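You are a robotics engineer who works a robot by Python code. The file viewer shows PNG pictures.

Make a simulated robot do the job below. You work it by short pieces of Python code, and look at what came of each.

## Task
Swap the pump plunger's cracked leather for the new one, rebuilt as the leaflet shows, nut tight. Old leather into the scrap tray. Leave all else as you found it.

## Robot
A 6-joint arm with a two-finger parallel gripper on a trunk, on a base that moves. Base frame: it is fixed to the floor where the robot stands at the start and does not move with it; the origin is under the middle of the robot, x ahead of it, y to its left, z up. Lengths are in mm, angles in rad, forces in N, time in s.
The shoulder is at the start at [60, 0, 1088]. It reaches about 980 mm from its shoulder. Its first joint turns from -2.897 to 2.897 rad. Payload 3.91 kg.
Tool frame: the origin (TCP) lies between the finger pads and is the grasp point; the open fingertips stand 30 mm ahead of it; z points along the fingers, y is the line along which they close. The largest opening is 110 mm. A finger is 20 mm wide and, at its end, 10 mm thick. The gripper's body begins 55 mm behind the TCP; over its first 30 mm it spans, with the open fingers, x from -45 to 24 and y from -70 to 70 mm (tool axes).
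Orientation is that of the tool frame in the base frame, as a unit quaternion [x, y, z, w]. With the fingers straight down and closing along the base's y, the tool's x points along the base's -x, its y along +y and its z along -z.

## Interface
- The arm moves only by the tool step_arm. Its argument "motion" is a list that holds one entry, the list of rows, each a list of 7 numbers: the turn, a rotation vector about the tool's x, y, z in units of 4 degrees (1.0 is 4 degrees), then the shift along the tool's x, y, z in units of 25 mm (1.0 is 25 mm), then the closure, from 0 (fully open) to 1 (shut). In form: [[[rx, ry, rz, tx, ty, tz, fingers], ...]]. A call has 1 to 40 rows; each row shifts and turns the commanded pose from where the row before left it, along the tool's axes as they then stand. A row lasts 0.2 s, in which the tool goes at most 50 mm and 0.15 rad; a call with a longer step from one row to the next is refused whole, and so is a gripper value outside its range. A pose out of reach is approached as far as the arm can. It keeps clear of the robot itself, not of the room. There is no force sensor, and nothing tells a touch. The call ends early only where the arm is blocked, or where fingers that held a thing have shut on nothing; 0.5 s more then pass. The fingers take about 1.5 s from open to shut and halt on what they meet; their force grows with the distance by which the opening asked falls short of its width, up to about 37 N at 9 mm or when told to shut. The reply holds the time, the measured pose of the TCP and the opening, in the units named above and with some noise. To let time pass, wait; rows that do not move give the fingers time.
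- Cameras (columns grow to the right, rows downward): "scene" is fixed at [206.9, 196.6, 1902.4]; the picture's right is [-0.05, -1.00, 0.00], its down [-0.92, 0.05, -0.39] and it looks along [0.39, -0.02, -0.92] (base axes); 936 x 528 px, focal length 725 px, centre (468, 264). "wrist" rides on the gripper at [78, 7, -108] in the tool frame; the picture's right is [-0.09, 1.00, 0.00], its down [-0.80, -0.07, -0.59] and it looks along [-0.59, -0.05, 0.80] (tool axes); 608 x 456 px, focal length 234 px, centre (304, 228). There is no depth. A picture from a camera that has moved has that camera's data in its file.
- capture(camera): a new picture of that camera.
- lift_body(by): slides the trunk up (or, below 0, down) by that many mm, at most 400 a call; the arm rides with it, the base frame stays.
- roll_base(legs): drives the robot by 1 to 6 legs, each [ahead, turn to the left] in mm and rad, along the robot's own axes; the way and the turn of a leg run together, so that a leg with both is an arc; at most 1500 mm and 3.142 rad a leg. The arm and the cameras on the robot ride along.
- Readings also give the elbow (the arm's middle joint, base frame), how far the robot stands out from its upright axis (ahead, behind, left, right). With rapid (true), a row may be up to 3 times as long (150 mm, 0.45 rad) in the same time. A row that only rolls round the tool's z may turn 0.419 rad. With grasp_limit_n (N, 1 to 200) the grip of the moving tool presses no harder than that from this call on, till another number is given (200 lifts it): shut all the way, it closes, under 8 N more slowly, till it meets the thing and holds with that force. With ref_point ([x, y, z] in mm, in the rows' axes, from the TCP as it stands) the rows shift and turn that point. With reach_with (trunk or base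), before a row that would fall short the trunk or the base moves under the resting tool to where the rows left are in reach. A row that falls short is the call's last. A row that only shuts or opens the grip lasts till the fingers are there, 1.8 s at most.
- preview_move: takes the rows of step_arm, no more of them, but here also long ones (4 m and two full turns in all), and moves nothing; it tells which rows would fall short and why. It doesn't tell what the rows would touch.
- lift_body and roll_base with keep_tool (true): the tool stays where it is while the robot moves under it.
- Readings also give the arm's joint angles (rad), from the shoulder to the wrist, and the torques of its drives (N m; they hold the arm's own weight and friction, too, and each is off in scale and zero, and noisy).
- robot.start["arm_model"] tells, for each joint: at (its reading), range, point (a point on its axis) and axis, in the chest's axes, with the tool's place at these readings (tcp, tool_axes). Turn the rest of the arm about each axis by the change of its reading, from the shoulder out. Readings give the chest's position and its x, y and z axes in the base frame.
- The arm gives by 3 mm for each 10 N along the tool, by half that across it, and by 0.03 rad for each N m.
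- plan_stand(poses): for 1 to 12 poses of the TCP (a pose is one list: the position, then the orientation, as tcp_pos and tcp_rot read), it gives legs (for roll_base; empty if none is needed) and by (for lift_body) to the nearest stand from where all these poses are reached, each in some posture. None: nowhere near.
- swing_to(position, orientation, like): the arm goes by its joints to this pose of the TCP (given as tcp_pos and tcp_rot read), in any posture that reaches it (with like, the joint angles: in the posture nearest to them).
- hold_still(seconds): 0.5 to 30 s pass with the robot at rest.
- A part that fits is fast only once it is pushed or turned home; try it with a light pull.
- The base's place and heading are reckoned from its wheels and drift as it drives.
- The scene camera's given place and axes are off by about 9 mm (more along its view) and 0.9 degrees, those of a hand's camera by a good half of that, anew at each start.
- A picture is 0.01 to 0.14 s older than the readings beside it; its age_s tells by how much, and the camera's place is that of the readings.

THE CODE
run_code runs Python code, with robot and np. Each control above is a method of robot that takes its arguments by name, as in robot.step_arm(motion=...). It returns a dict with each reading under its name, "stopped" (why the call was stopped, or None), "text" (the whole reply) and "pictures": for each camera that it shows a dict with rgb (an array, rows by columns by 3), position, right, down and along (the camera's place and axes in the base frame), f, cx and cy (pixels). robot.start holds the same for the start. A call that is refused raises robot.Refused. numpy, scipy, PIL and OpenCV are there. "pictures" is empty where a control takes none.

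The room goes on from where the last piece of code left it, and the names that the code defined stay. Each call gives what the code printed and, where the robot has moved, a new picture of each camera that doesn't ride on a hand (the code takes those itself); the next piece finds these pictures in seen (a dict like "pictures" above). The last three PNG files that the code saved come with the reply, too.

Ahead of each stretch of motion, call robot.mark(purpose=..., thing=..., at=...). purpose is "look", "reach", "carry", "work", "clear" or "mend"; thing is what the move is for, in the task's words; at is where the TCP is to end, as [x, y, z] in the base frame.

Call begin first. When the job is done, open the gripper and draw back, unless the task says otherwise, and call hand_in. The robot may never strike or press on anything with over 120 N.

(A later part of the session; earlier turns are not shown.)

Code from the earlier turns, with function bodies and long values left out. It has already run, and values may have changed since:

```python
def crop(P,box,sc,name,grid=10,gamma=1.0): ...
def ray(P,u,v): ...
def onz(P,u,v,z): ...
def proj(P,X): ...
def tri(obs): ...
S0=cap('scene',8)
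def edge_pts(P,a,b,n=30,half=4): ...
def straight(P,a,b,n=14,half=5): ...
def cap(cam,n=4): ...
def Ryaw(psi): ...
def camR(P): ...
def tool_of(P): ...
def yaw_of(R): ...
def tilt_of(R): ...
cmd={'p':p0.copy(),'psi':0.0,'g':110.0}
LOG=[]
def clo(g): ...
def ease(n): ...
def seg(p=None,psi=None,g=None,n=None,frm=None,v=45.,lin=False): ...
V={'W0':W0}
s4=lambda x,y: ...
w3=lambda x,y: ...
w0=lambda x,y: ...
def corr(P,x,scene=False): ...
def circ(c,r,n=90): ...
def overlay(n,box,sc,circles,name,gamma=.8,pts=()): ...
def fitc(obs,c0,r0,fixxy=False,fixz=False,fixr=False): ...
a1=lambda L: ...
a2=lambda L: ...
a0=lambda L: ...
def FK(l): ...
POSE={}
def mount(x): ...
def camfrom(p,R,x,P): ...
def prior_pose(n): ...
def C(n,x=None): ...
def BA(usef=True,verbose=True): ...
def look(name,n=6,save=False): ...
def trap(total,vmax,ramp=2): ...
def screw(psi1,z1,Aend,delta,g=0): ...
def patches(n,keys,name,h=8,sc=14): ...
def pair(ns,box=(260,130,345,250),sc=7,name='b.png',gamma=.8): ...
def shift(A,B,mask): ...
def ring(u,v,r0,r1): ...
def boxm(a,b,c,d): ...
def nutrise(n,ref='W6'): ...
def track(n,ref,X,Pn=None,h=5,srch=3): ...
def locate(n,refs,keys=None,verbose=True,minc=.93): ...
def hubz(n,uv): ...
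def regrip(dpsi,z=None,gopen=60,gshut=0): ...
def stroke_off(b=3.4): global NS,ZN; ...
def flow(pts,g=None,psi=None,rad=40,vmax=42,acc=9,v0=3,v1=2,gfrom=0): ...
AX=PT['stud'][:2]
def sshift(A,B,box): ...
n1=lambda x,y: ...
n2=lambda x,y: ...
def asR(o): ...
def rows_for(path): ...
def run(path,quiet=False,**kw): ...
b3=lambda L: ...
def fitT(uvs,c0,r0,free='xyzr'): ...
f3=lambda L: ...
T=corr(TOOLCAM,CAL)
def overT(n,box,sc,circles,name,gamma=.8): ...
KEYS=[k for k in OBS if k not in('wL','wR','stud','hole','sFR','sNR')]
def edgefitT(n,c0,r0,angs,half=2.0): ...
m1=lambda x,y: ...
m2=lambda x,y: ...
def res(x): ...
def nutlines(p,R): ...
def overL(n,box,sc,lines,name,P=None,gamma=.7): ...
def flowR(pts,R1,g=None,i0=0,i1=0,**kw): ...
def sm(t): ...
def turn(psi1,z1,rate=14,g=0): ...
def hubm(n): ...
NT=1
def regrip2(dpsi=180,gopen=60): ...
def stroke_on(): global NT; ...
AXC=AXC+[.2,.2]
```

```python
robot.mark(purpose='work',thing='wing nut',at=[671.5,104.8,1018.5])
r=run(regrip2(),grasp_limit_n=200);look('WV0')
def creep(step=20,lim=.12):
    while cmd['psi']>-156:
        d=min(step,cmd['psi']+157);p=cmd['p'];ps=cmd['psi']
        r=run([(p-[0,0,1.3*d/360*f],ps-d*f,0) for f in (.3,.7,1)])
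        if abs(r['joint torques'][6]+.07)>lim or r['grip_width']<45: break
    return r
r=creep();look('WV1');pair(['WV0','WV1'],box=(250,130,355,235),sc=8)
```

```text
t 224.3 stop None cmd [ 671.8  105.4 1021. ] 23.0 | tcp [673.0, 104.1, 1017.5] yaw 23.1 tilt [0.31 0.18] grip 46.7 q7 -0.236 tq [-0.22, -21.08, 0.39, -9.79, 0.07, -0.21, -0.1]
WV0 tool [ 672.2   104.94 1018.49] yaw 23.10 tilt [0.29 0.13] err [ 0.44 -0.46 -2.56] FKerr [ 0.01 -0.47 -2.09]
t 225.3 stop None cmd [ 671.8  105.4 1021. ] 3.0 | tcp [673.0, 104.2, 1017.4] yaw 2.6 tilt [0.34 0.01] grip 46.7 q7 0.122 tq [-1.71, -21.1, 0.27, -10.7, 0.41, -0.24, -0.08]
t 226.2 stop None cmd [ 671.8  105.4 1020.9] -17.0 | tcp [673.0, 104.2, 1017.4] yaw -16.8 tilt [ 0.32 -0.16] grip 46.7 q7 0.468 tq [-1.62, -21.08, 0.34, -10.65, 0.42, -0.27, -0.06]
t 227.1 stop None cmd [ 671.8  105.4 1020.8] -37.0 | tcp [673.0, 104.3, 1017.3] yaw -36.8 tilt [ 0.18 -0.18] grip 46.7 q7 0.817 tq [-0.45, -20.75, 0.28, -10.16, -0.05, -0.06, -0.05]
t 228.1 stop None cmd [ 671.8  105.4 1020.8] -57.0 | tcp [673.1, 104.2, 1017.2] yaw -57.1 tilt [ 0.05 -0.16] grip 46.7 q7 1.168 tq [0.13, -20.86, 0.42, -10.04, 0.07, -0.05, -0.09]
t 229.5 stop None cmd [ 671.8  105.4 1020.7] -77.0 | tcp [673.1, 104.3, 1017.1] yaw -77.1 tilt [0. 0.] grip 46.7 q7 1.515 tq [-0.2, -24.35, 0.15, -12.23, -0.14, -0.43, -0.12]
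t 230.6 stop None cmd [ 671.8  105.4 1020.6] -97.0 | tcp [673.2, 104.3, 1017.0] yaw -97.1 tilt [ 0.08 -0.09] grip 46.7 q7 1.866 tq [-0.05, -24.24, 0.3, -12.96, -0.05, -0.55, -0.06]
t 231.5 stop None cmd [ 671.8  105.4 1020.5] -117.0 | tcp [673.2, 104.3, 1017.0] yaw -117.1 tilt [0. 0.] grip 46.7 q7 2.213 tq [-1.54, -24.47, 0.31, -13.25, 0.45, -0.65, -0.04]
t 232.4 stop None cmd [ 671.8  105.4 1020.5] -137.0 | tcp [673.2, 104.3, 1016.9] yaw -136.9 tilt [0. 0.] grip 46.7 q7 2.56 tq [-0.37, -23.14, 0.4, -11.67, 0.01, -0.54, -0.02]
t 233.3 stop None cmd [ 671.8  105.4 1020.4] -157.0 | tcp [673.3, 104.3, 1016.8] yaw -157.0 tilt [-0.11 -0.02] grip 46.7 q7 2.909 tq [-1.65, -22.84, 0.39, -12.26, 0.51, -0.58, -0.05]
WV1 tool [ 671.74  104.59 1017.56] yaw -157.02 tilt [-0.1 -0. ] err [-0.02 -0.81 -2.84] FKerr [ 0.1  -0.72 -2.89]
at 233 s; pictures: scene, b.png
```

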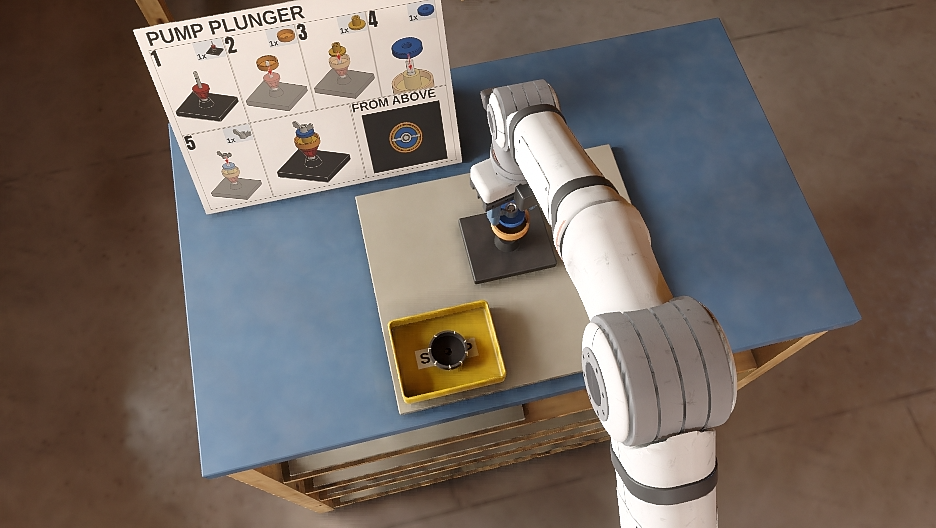

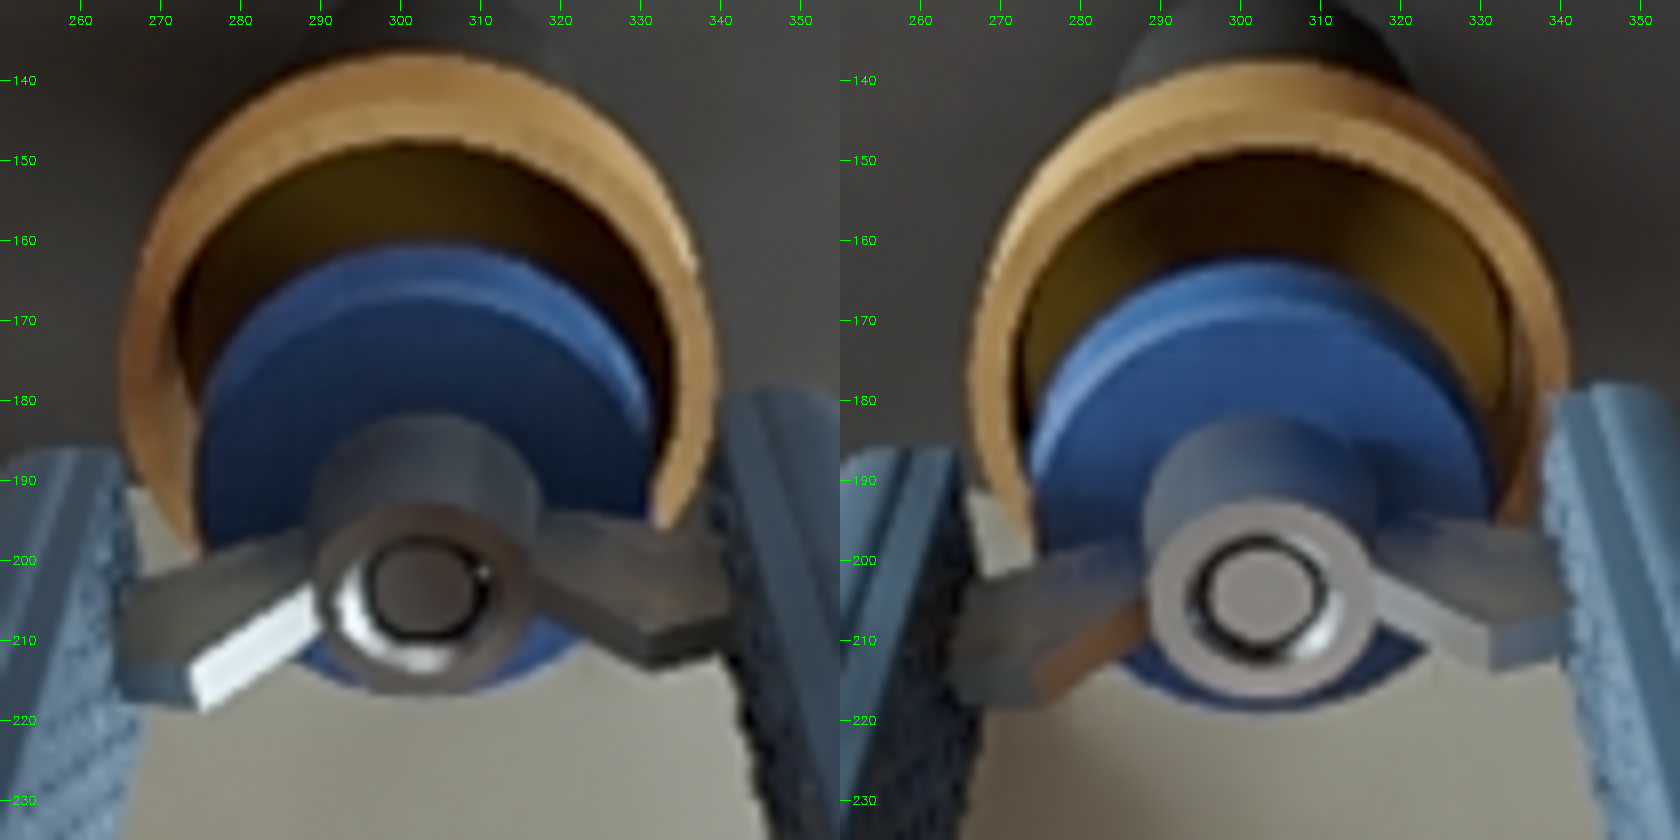

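```python
AXC=AXC+[-.2,-.1]
robot.mark(purpose='work',thing='wing nut',at=[671.5,104.8,1018])
r=run(regrip2());look('WV2')
r=creep();look('WV3');pair(['WV2','WV3'],box=(250,130,355,235),sc=8)
```

```text
t 238.0 stop None cmd [ 671.6  105.3 1020.4] 23.0 | tcp [671.5, 104.5, 1018.5] yaw 23.0 tilt [ 0.27 -0.18] grip 46.7 q7 -0.23 tq [-0.09, -19.37, 0.32, -8.99, -0.09, 0.09, -0.09]
WV2 tool [ 671.91  104.97 1019.25] yaw 22.98 tilt [ 0.26 -0.12] err [ 0.35 -0.33 -1.15] FKerr [ 0.41 -0.86 -0.92]
t 239.1 stop None cmd [ 671.6  105.3 1020.3] 3.0 | tcp [671.5, 104.5, 1018.4] yaw 3.2 tilt [ 0.12 -0.11] grip 46.7 q7 0.113 tq [0.0, -19.69, 0.33, -8.97, 0.0, -0.02, -0.01]
t 240.1 stop None cmd [ 671.6  105.3 1020.3] -17.0 | tcp [671.5, 104.4, 1018.4] yaw -16.4 tilt [ 0.08 -0.24] grip 46.7 q7 0.459 tq [-0.03, -18.93, 0.42, -7.7, 0.14, -0.11, 0.13]
WV3 tool [ 672.01  104.3  1019.14] yaw -16.44 tilt [ 0.1  -0.24] err [ 0.45 -1.   -1.12] FKerr [ 0.92 -0.75 -0.44]
at 240 s; pictures: scene, b.png
```

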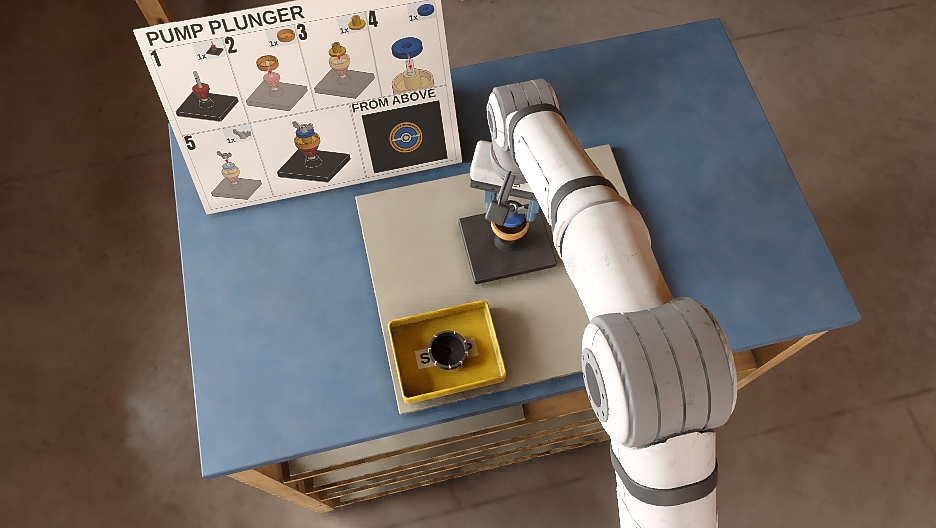

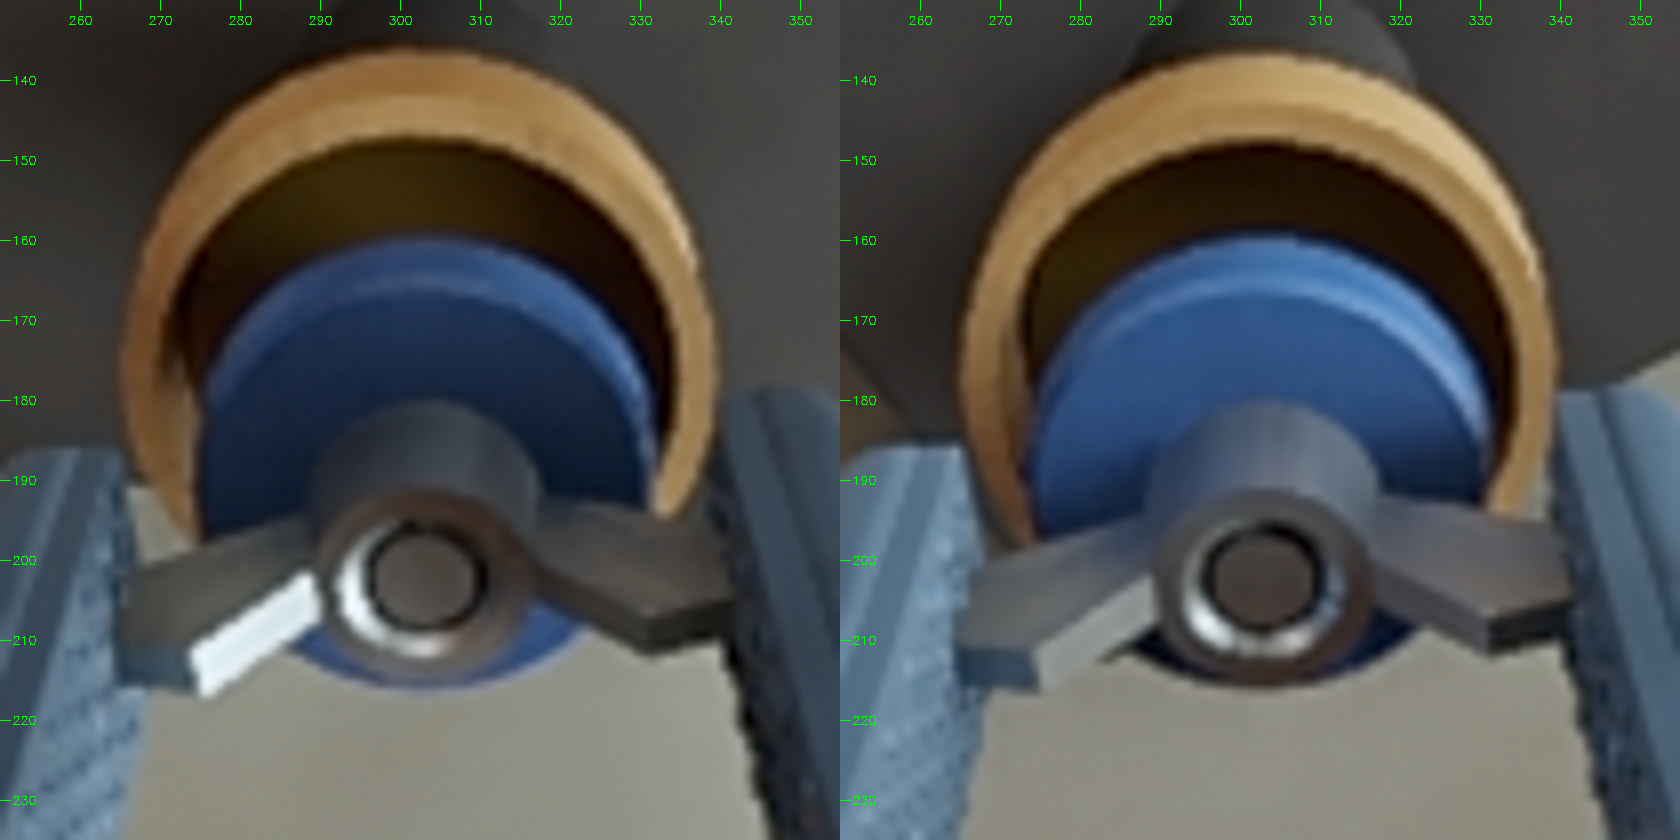

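```python
def standcheck():
    Sx=cap('scene',3);return [sshift(S0,Sx,b).tolist() for b in ((468,274,484,290),(455,222,470,236),(548,255,562,270))]
for i in range(3):
    p=cmd['p'];ps=cmd['psi'];d=15
    r=run([(p-[0,0,.04*f],ps-d*f,0) for f in (.3,.7,1)]);print(standcheck())
    if r['joint torques'][6]+.07>.6 or r['grip_width']<45.5: break
look('WV4');pair(['WV3','WV4'],box=(250,130,355,235),sc=8)
```

```text
t 241.0 stop None cmd [ 671.6  105.3 1020.2] -32.0 | tcp [671.7, 104.3, 1018.2] yaw -30.7 tilt [ 0.05 -0.25] grip 46.7 q7 0.71 tq [0.16, -19.38, 0.27, -8.89, 0.35, 0.0, 0.33]
[[0.19, 0.35], [-0.02, -0.31], [-2.41, 1.03]]
t 241.9 stop None cmd [ 671.6  105.3 1020.2] -47.0 | tcp [671.5, 104.4, 1018.0] yaw -47.2 tilt [-0.09 -0.21] grip 45.6 q7 0.997 tq [-1.3, -20.75, 0.41, -10.56, 0.46, -0.28, -0.04]
[[0.17, 0.32], [-0.01, -0.3], [-2.45, 1.03]]
t 242.8 stop stopped in row 3: the held thing left the tool; the commanded pose is now the measured one cmd [ 671.6  105.3 1020.1] -62.0 | tcp [672.3, 105.3, 1017.0] yaw -62.5 tilt [ 0.14 -0.22] grip 18.7 q7 1.265 tq [-1.07, -21.46, 0.29, -10.72, 0.1, -0.07, -0.2]
Traceback (most recent call last):
  File "code70", line 6, in <module>
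    r=run([(p-[0,0,.04*f],ps-d*f,0) for f in (.3,.7,1)]);print(standcheck())
  File "code31", line 20, in run
    if r['stopped']: raise RuntimeError(r['stopped'])
                     ^^^^^^^^^^^^^^^^^^^^^^^^^^^^^^^^
RuntimeError: stopped in row 3: the held thing left the tool; the commanded pose is now the measured one
at 243 s; pictures: scene
```

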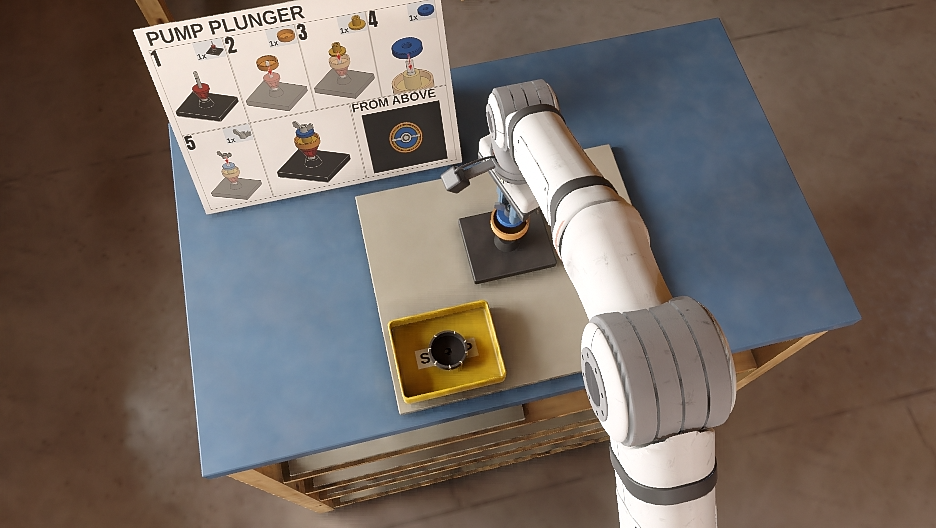

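```python
look('WV4');locate('WV4',['W3','W2','W1'],keys=KEYS,minc=.9)
pair(['WV3','WV4'],box=(250,130,355,245),sc=8)
V['S8']=cap('scene',8);crop(V['S8'],(450,180,570,290),9,'a.png',gamma=.7);print(LOG[-1][1]['text'])
```

```text
WV4 tool [ 672.1   105.21 1018.13] yaw -62.56 tilt [ 0.04 -0.18] err [ 0.54 -0.08 -2.  ] FKerr [ 1.09  0.43 -1.35]
WV4 pose [ 671.94  105.51 1017.92] yaw -62.70 tilt [ 0.02 -0.23] -cmd [ 0.38  0.21 -2.22] -FK [-0.7  -0.21 -0.87] n 9 rms 0.18 stud in tool [-0.33 -0.72 20.59]
t: 242.8
tcp_pos: [672.3, 105.3, 1017.0]
tcp_rot: [0.519, 0.855, -0.001, 0.002]
grip_width: 18.7
joint angles: [-0.171, 0.681, 0.0, 1.41, -0.003, 1.049, 1.265]
joint torques: [-1.07, -21.46, 0.29, -10.72, 0.1, -0.07, -0.2]
elbow: [339.3, 49.5, 1374.4]
joints allow a turn about the tool's z of: [1.745, -4.189]
trunk travel left (down, up): [-513.0, 97.0]
robot x, y, heading: [0.2, -1.5, -0.002]
stands out: [733.0, 260.0, 263.0, 263.0]
chest position: [0.4, 0.5, 1087.9]
chest axes: [[1.0, 0.0, -0.0002], [0.0, 1.0, 0.0], [0.0002, 0.0, 1.0]]
stopped in row 3: the held thing left the tool; the commanded pose is now the measured one
at 243 s; pictures: b.png, a.png
```

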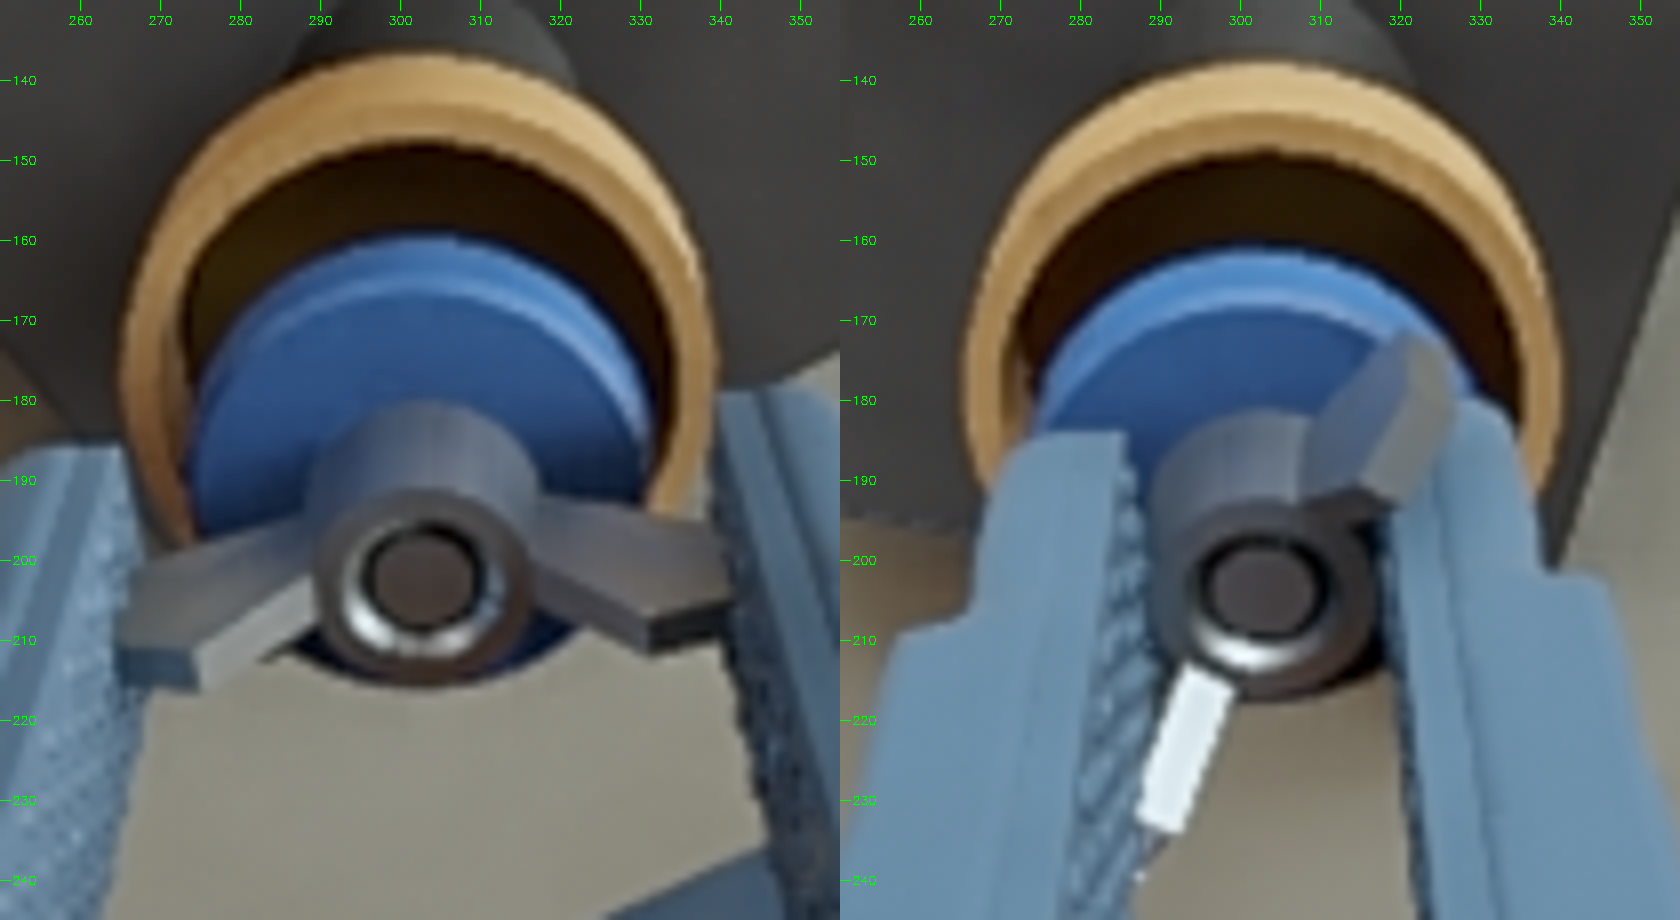

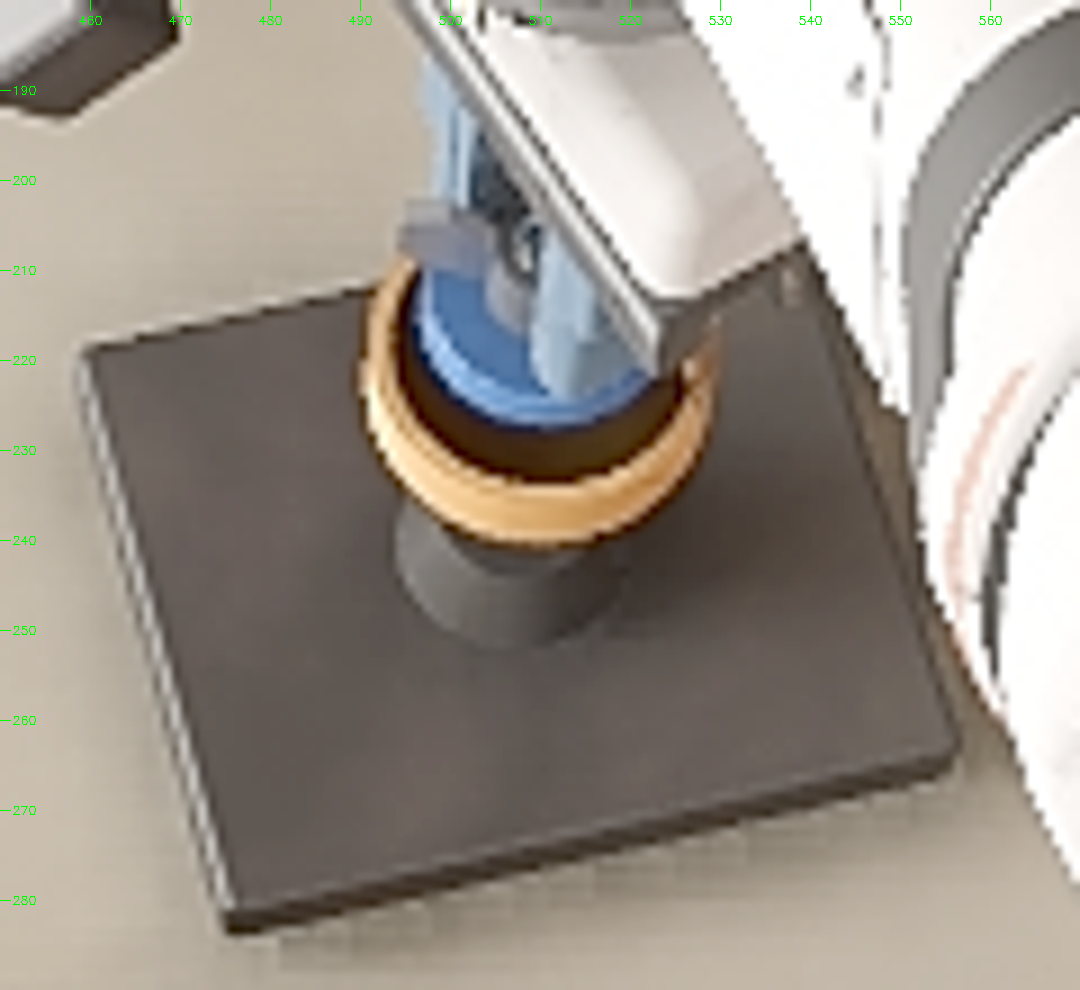

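```python
p,R=POSE['WV4'];cmd['p']=p.copy();cmd['R']=R;cmd['psi']=float(yaw_of(R));cmd['g']=0
AXC=AX+[.1,.2]
robot.mark(purpose='mend',thing='wing nut',at=[671.6,105,1018])
ps=cmd['psi'];q=np.r_[AXC,p[2]]
r=run([(p+(q-p)*min(1,2*f),ps-30*f,0) for f in trap(30,8.3)]);look('WV5')
def wingang(n,uv):
    p,R=prior_pose(n);a=onz(T,*uv[0],p[2]-1008.8);b=onz(T,*uv[1],p[2]-1008.8);d=R.apply(a-b);return round(float(np.degrees(np.arctan2(d[1],d[0]))),1)
print(wingang('WV4',[(250+(1380-840)/8,130+496/8),(250+(1160-840)/8,130+826/8)]))
pair(['WV4','WV5'],box=(250,130,355,245),sc=8)
```

```text
t 244.3 stop None cmd [ 671.6  105.  1017.9] -92.7 | tcp [672.3, 105.4, 1017.4] yaw -91.9 tilt [0.01 0.32] grip 17.5 q7 1.772 tq [1.45, -20.97, 0.19, -8.11, -0.16, 0.81, 0.18]
WV5 tool [ 672.    105.36 1017.97] yaw -91.96 tilt [-0.    0.33] err [0.44 0.37 0.06] FKerr [1.08 0.43 1.28]
82.7
at 244 s; pictures: scene, b.png
```

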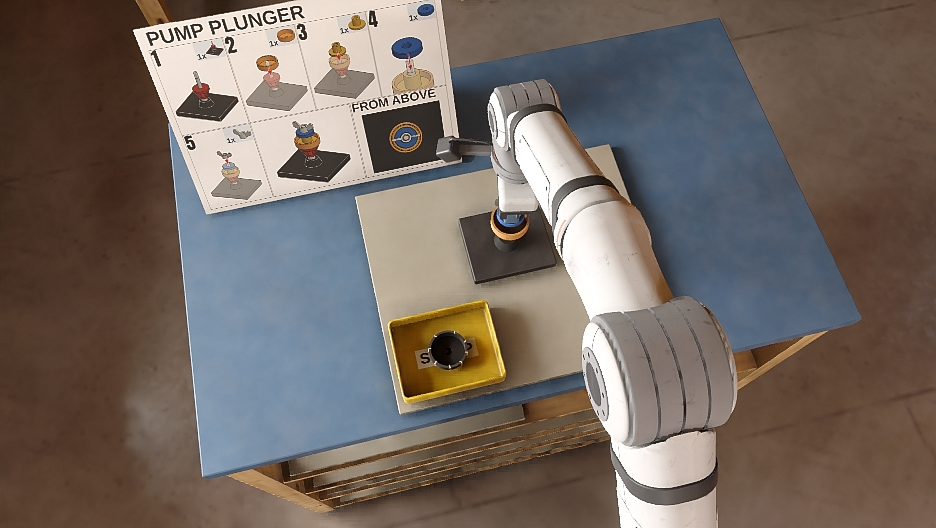

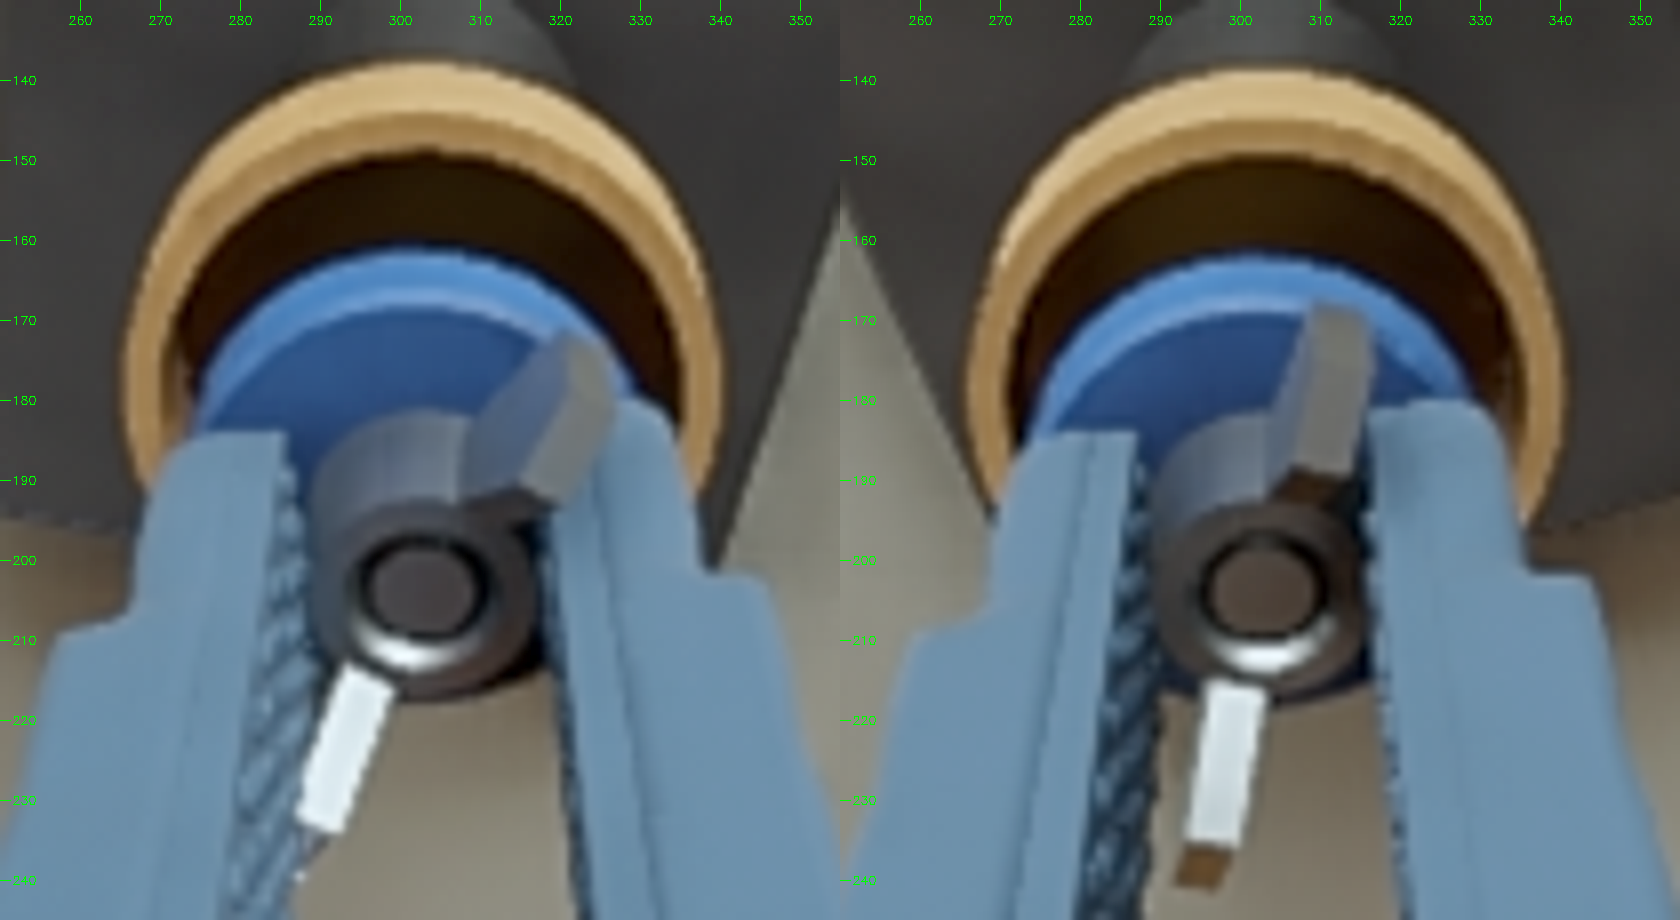

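```python
print(wingang('WV5',[(250+(1320-840)/8,130+472/8),(250+(1210-840)/8,130+845/8)]))
ps=cmd['psi'];p=cmd['p'];q=p+[.25,.2,0]
r=run([(p+(q-p)*min(1,2*f),ps-62*f,0) for f in trap(62,8.3)]);look('WV6');print(standcheck())
pair(['WV5','WV6'],box=(250,130,355,245),sc=8)
```

```text
68.5
t 246.6 stop None cmd [ 671.8  105.2 1017.9] -154.7 | tcp [672.6, 104.7, 1018.8] yaw -154.0 tilt [0.2  0.16] grip 17.9 q7 2.852 tq [0.38, -19.39, 0.37, -8.81, 0.28, 0.19, 0.34]
WV6 tool [ 671.37  105.67 1019.06] yaw -153.96 tilt [0.12 0.2 ] err [-0.44  0.47  1.15] FKerr [ 0.59 -0.32  1.57]
[[0.15, 0.32], [-0.02, 0.6], [-0.89, 0.33]]
at 247 s; pictures: scene, b.png
```

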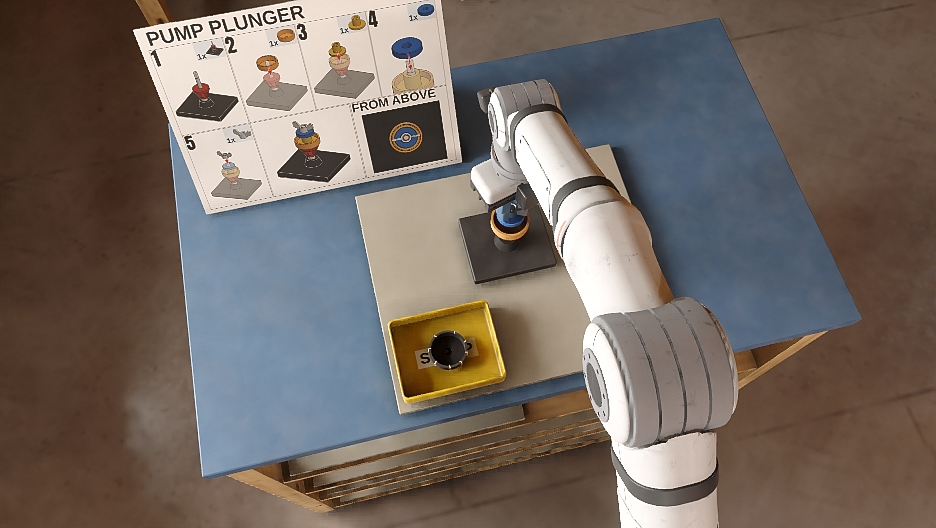

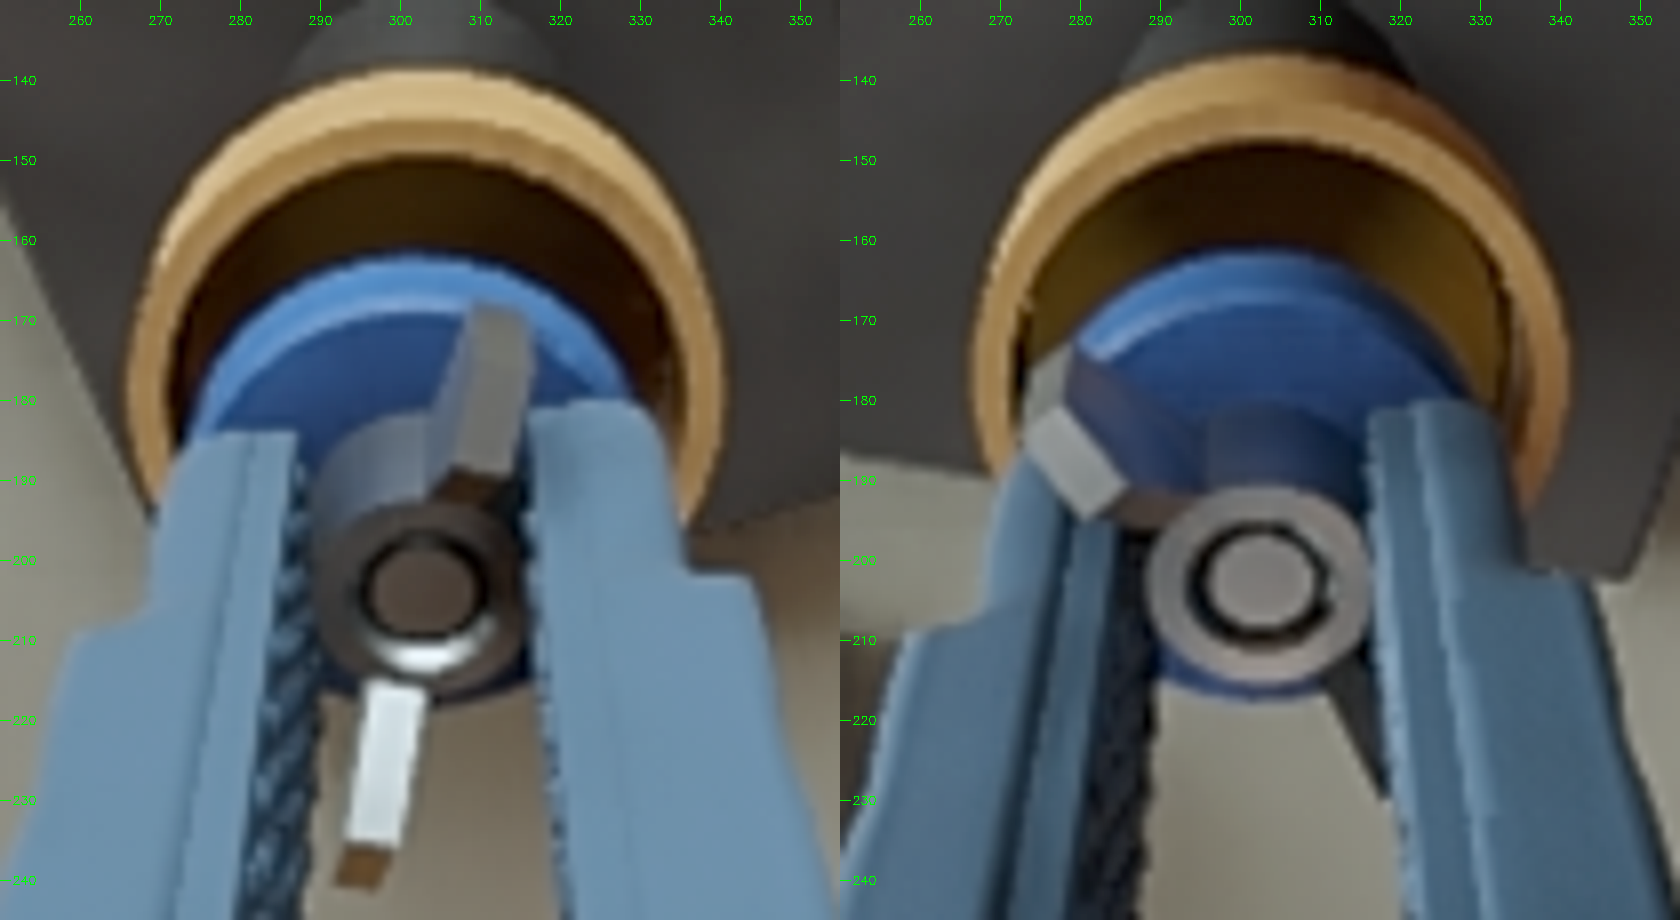

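```python
def wing1(n,uv,hub):
    p,R=prior_pose(n);a=onz(T,*uv,p[2]-1008.5);b=onz(T,*hub,p[2]-998.3);d=R.apply(a-b);return round(float(np.degrees(np.arctan2(d[1],d[0]))),1)
print(wing1('WV6',(283.5,192.8),(302.3,203)))
ps=cmd['psi'];p=cmd['p']
r=run([(p,ps-7*f,0) for f in (.3,.7,1)]);look('WV7');print(standcheck())
pair(['WV6','WV7'],box=(250,130,355,245),sc=8)
```

```text
60.4
t 247.4 stop None cmd [ 671.8  105.2 1017.9] -161.7 | tcp [672.7, 104.7, 1018.8] yaw -160.0 tilt [-0.15  0.21] grip 18.2 q7 2.958 tq [0.74, -19.54, 0.27, -8.4, 0.65, -0.12, 0.47]
WV7 tool [ 671.55  105.14 1018.91] yaw -159.97 tilt [-0.05  0.27] err [-0.26 -0.06  1.  ] FKerr [ 0.03 -0.04  1.57]
[[0.15, 0.32], [-0.03, 0.55], [-0.81, 0.34]]
at 247 s; pictures: scene, b.png
```

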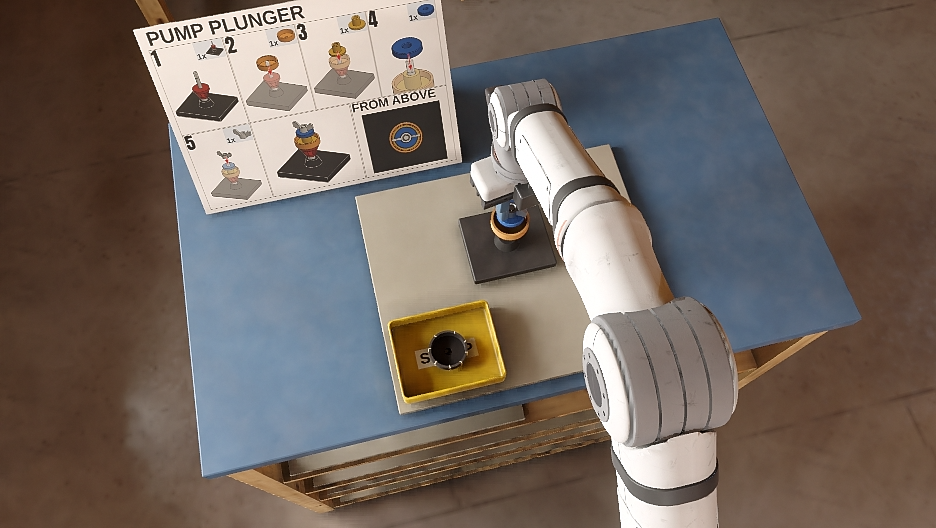

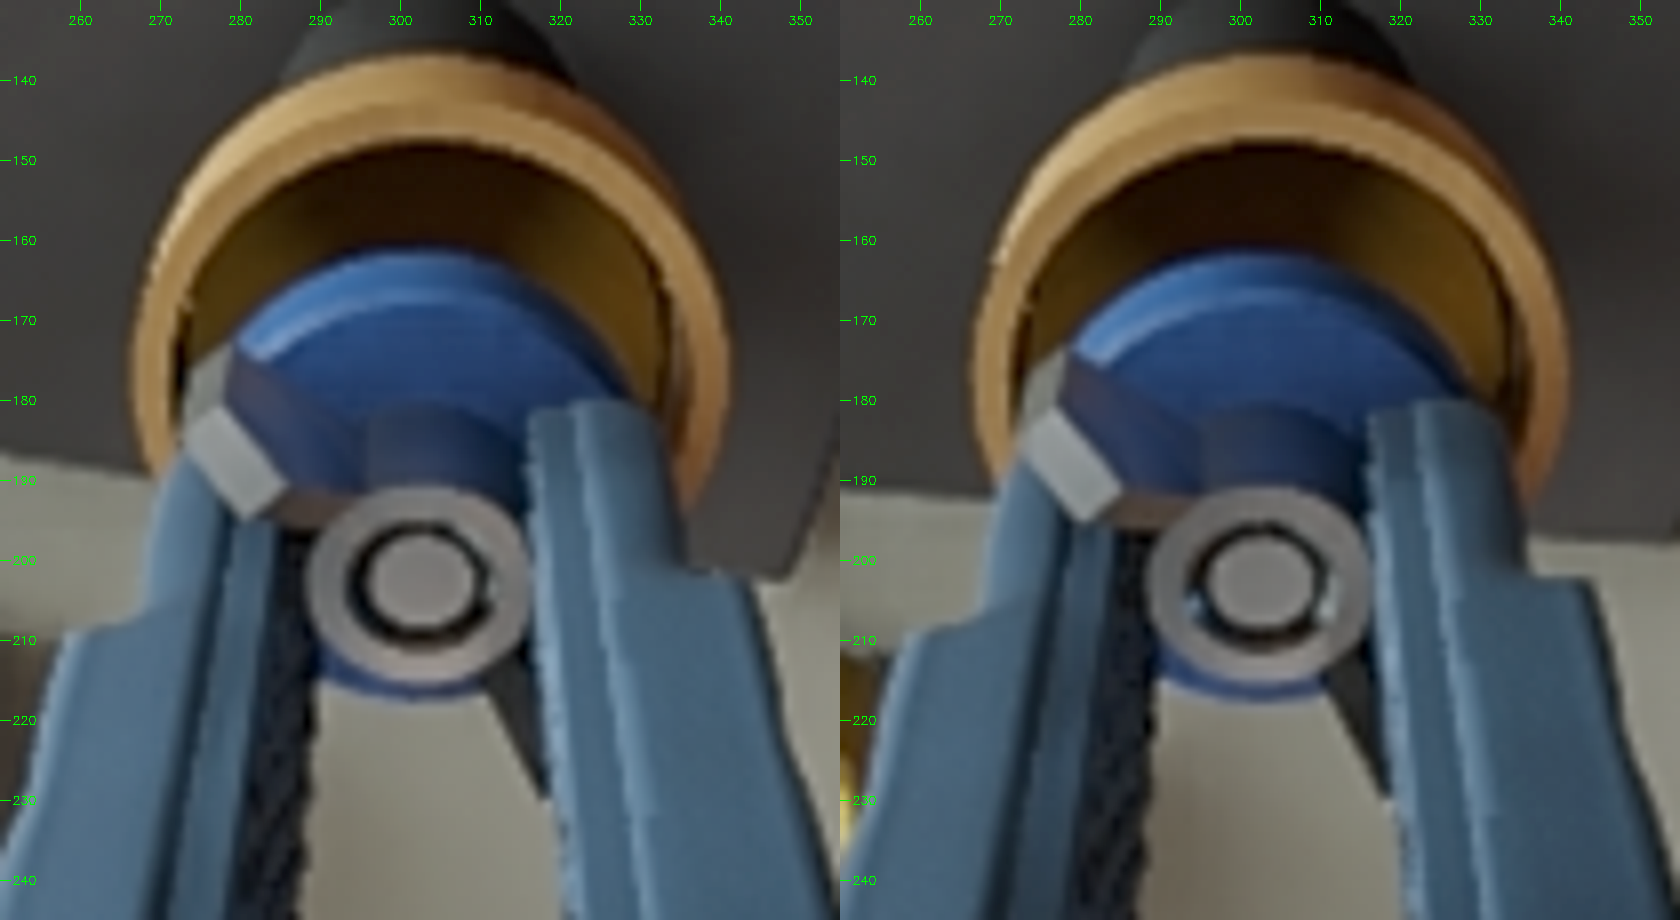

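```python
print(wing1('WV7',(283,193),(302.3,203)))
AXC=cmd['p'][:2]+[-.1,0]
robot.mark(purpose='work',thing='wing nut',at=[671.6,105,1018])
r=run(regrip2(dpsi=186));look('WV8')
ps=cmd['psi'];p=cmd['p']
r=run([(p,ps-14*f,0) for f in (.3,.7,1)]);look('WV9');print(standcheck())
pair(['WV8','WV9'],box=(250,130,355,245),sc=8)
```

```text
55.3
t 251.8 stop None cmd [ 671.7  105.2 1017.9] 24.3 | tcp [672.3, 103.8, 1019.2] yaw 24.6 tilt [0. 0.] grip 17.8 q7 -0.258 tq [-2.25, -21.13, 0.22, -9.27, 0.71, 0.31, -0.05]
WV8 tool [ 672.27  104.66 1019.16] yaw 24.59 tilt [-0.03 -0.11] err [ 0.57 -0.54  1.25] FKerr [0.27 0.33 0.15]
t 252.8 stop None cmd [ 671.7  105.2 1017.9] 10.3 | tcp [672.5, 103.9, 1019.3] yaw 12.4 tilt [ 0.13 -0.1 ] grip 18.7 q7 -0.045 tq [-0.23, -21.19, 0.17, -8.23, 0.72, 0.54, 0.66]
WV9 tool [ 672.36  104.71 1018.93] yaw 12.48 tilt [ 0.13 -0.14] err [ 0.66 -0.48  1.01] FKerr [0.54 0.38 0.63]
[[0.1, 0.28], [-0.02, 0.57], [-3.13, 0.85]]
at 253 s; pictures: scene, b.png
```

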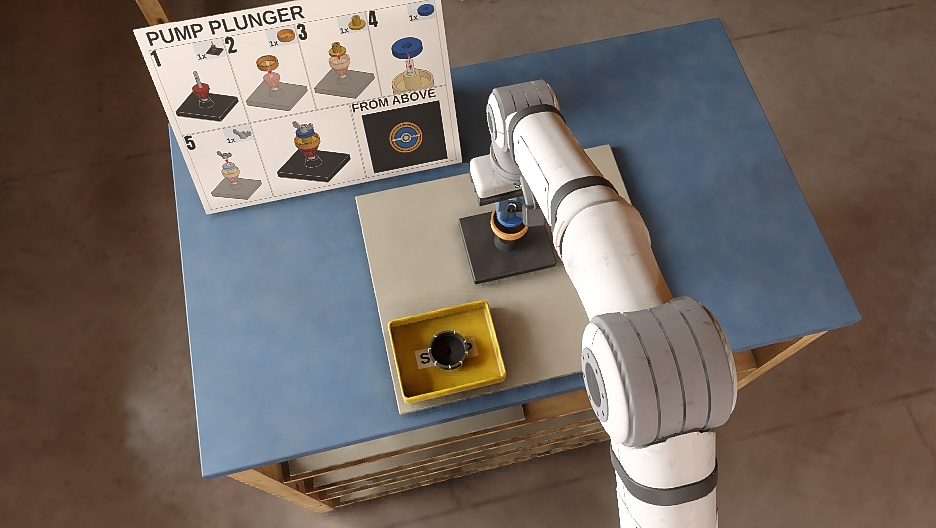

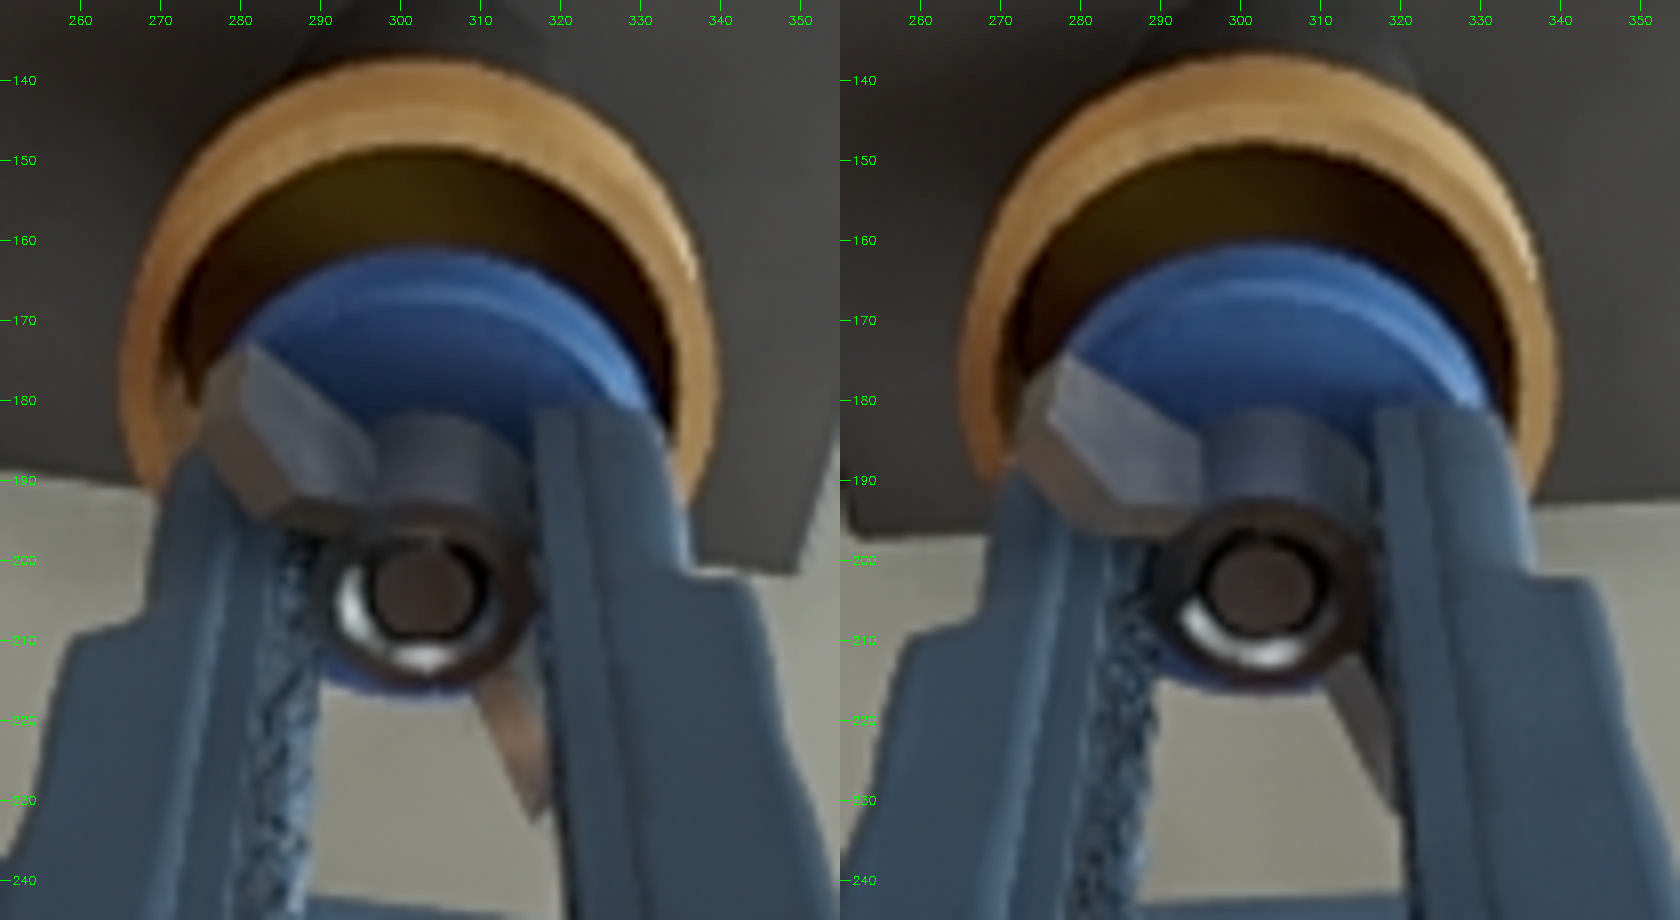

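```python
print(wing1('WV8',(285.5,193.6),(302.7,204.3)),wing1('WV9',(282.7,195),(302.6,204)))
ps=cmd['psi'];p=cmd['p']
r=run([(p,ps-8*f,0) for f in (.3,.7,1)]);look('WV10');print(standcheck())
pair(['WV9','WV10'],box=(250,130,355,245),sc=8)
```

```text
-124.4 -129.9
t 253.6 stop None cmd [ 671.7  105.2 1017.9] 2.3 | tcp [672.5, 104.1, 1019.3] yaw 3.9 tilt [0. 0.] grip 18.4 q7 0.105 tq [0.64, -20.86, 0.27, -9.95, 0.52, 0.46, 0.57]
WV10 tool [ 672.43  105.32 1019.3 ] yaw 3.89 tilt [ 0.07 -0.1 ] err [0.72 0.13 1.38] FKerr [0.43 0.6  0.25]
[[-1.33, -0.5], [0.03, -1.68], [-2.54, 1.87]]
at 254 s; pictures: scene, b.png
```

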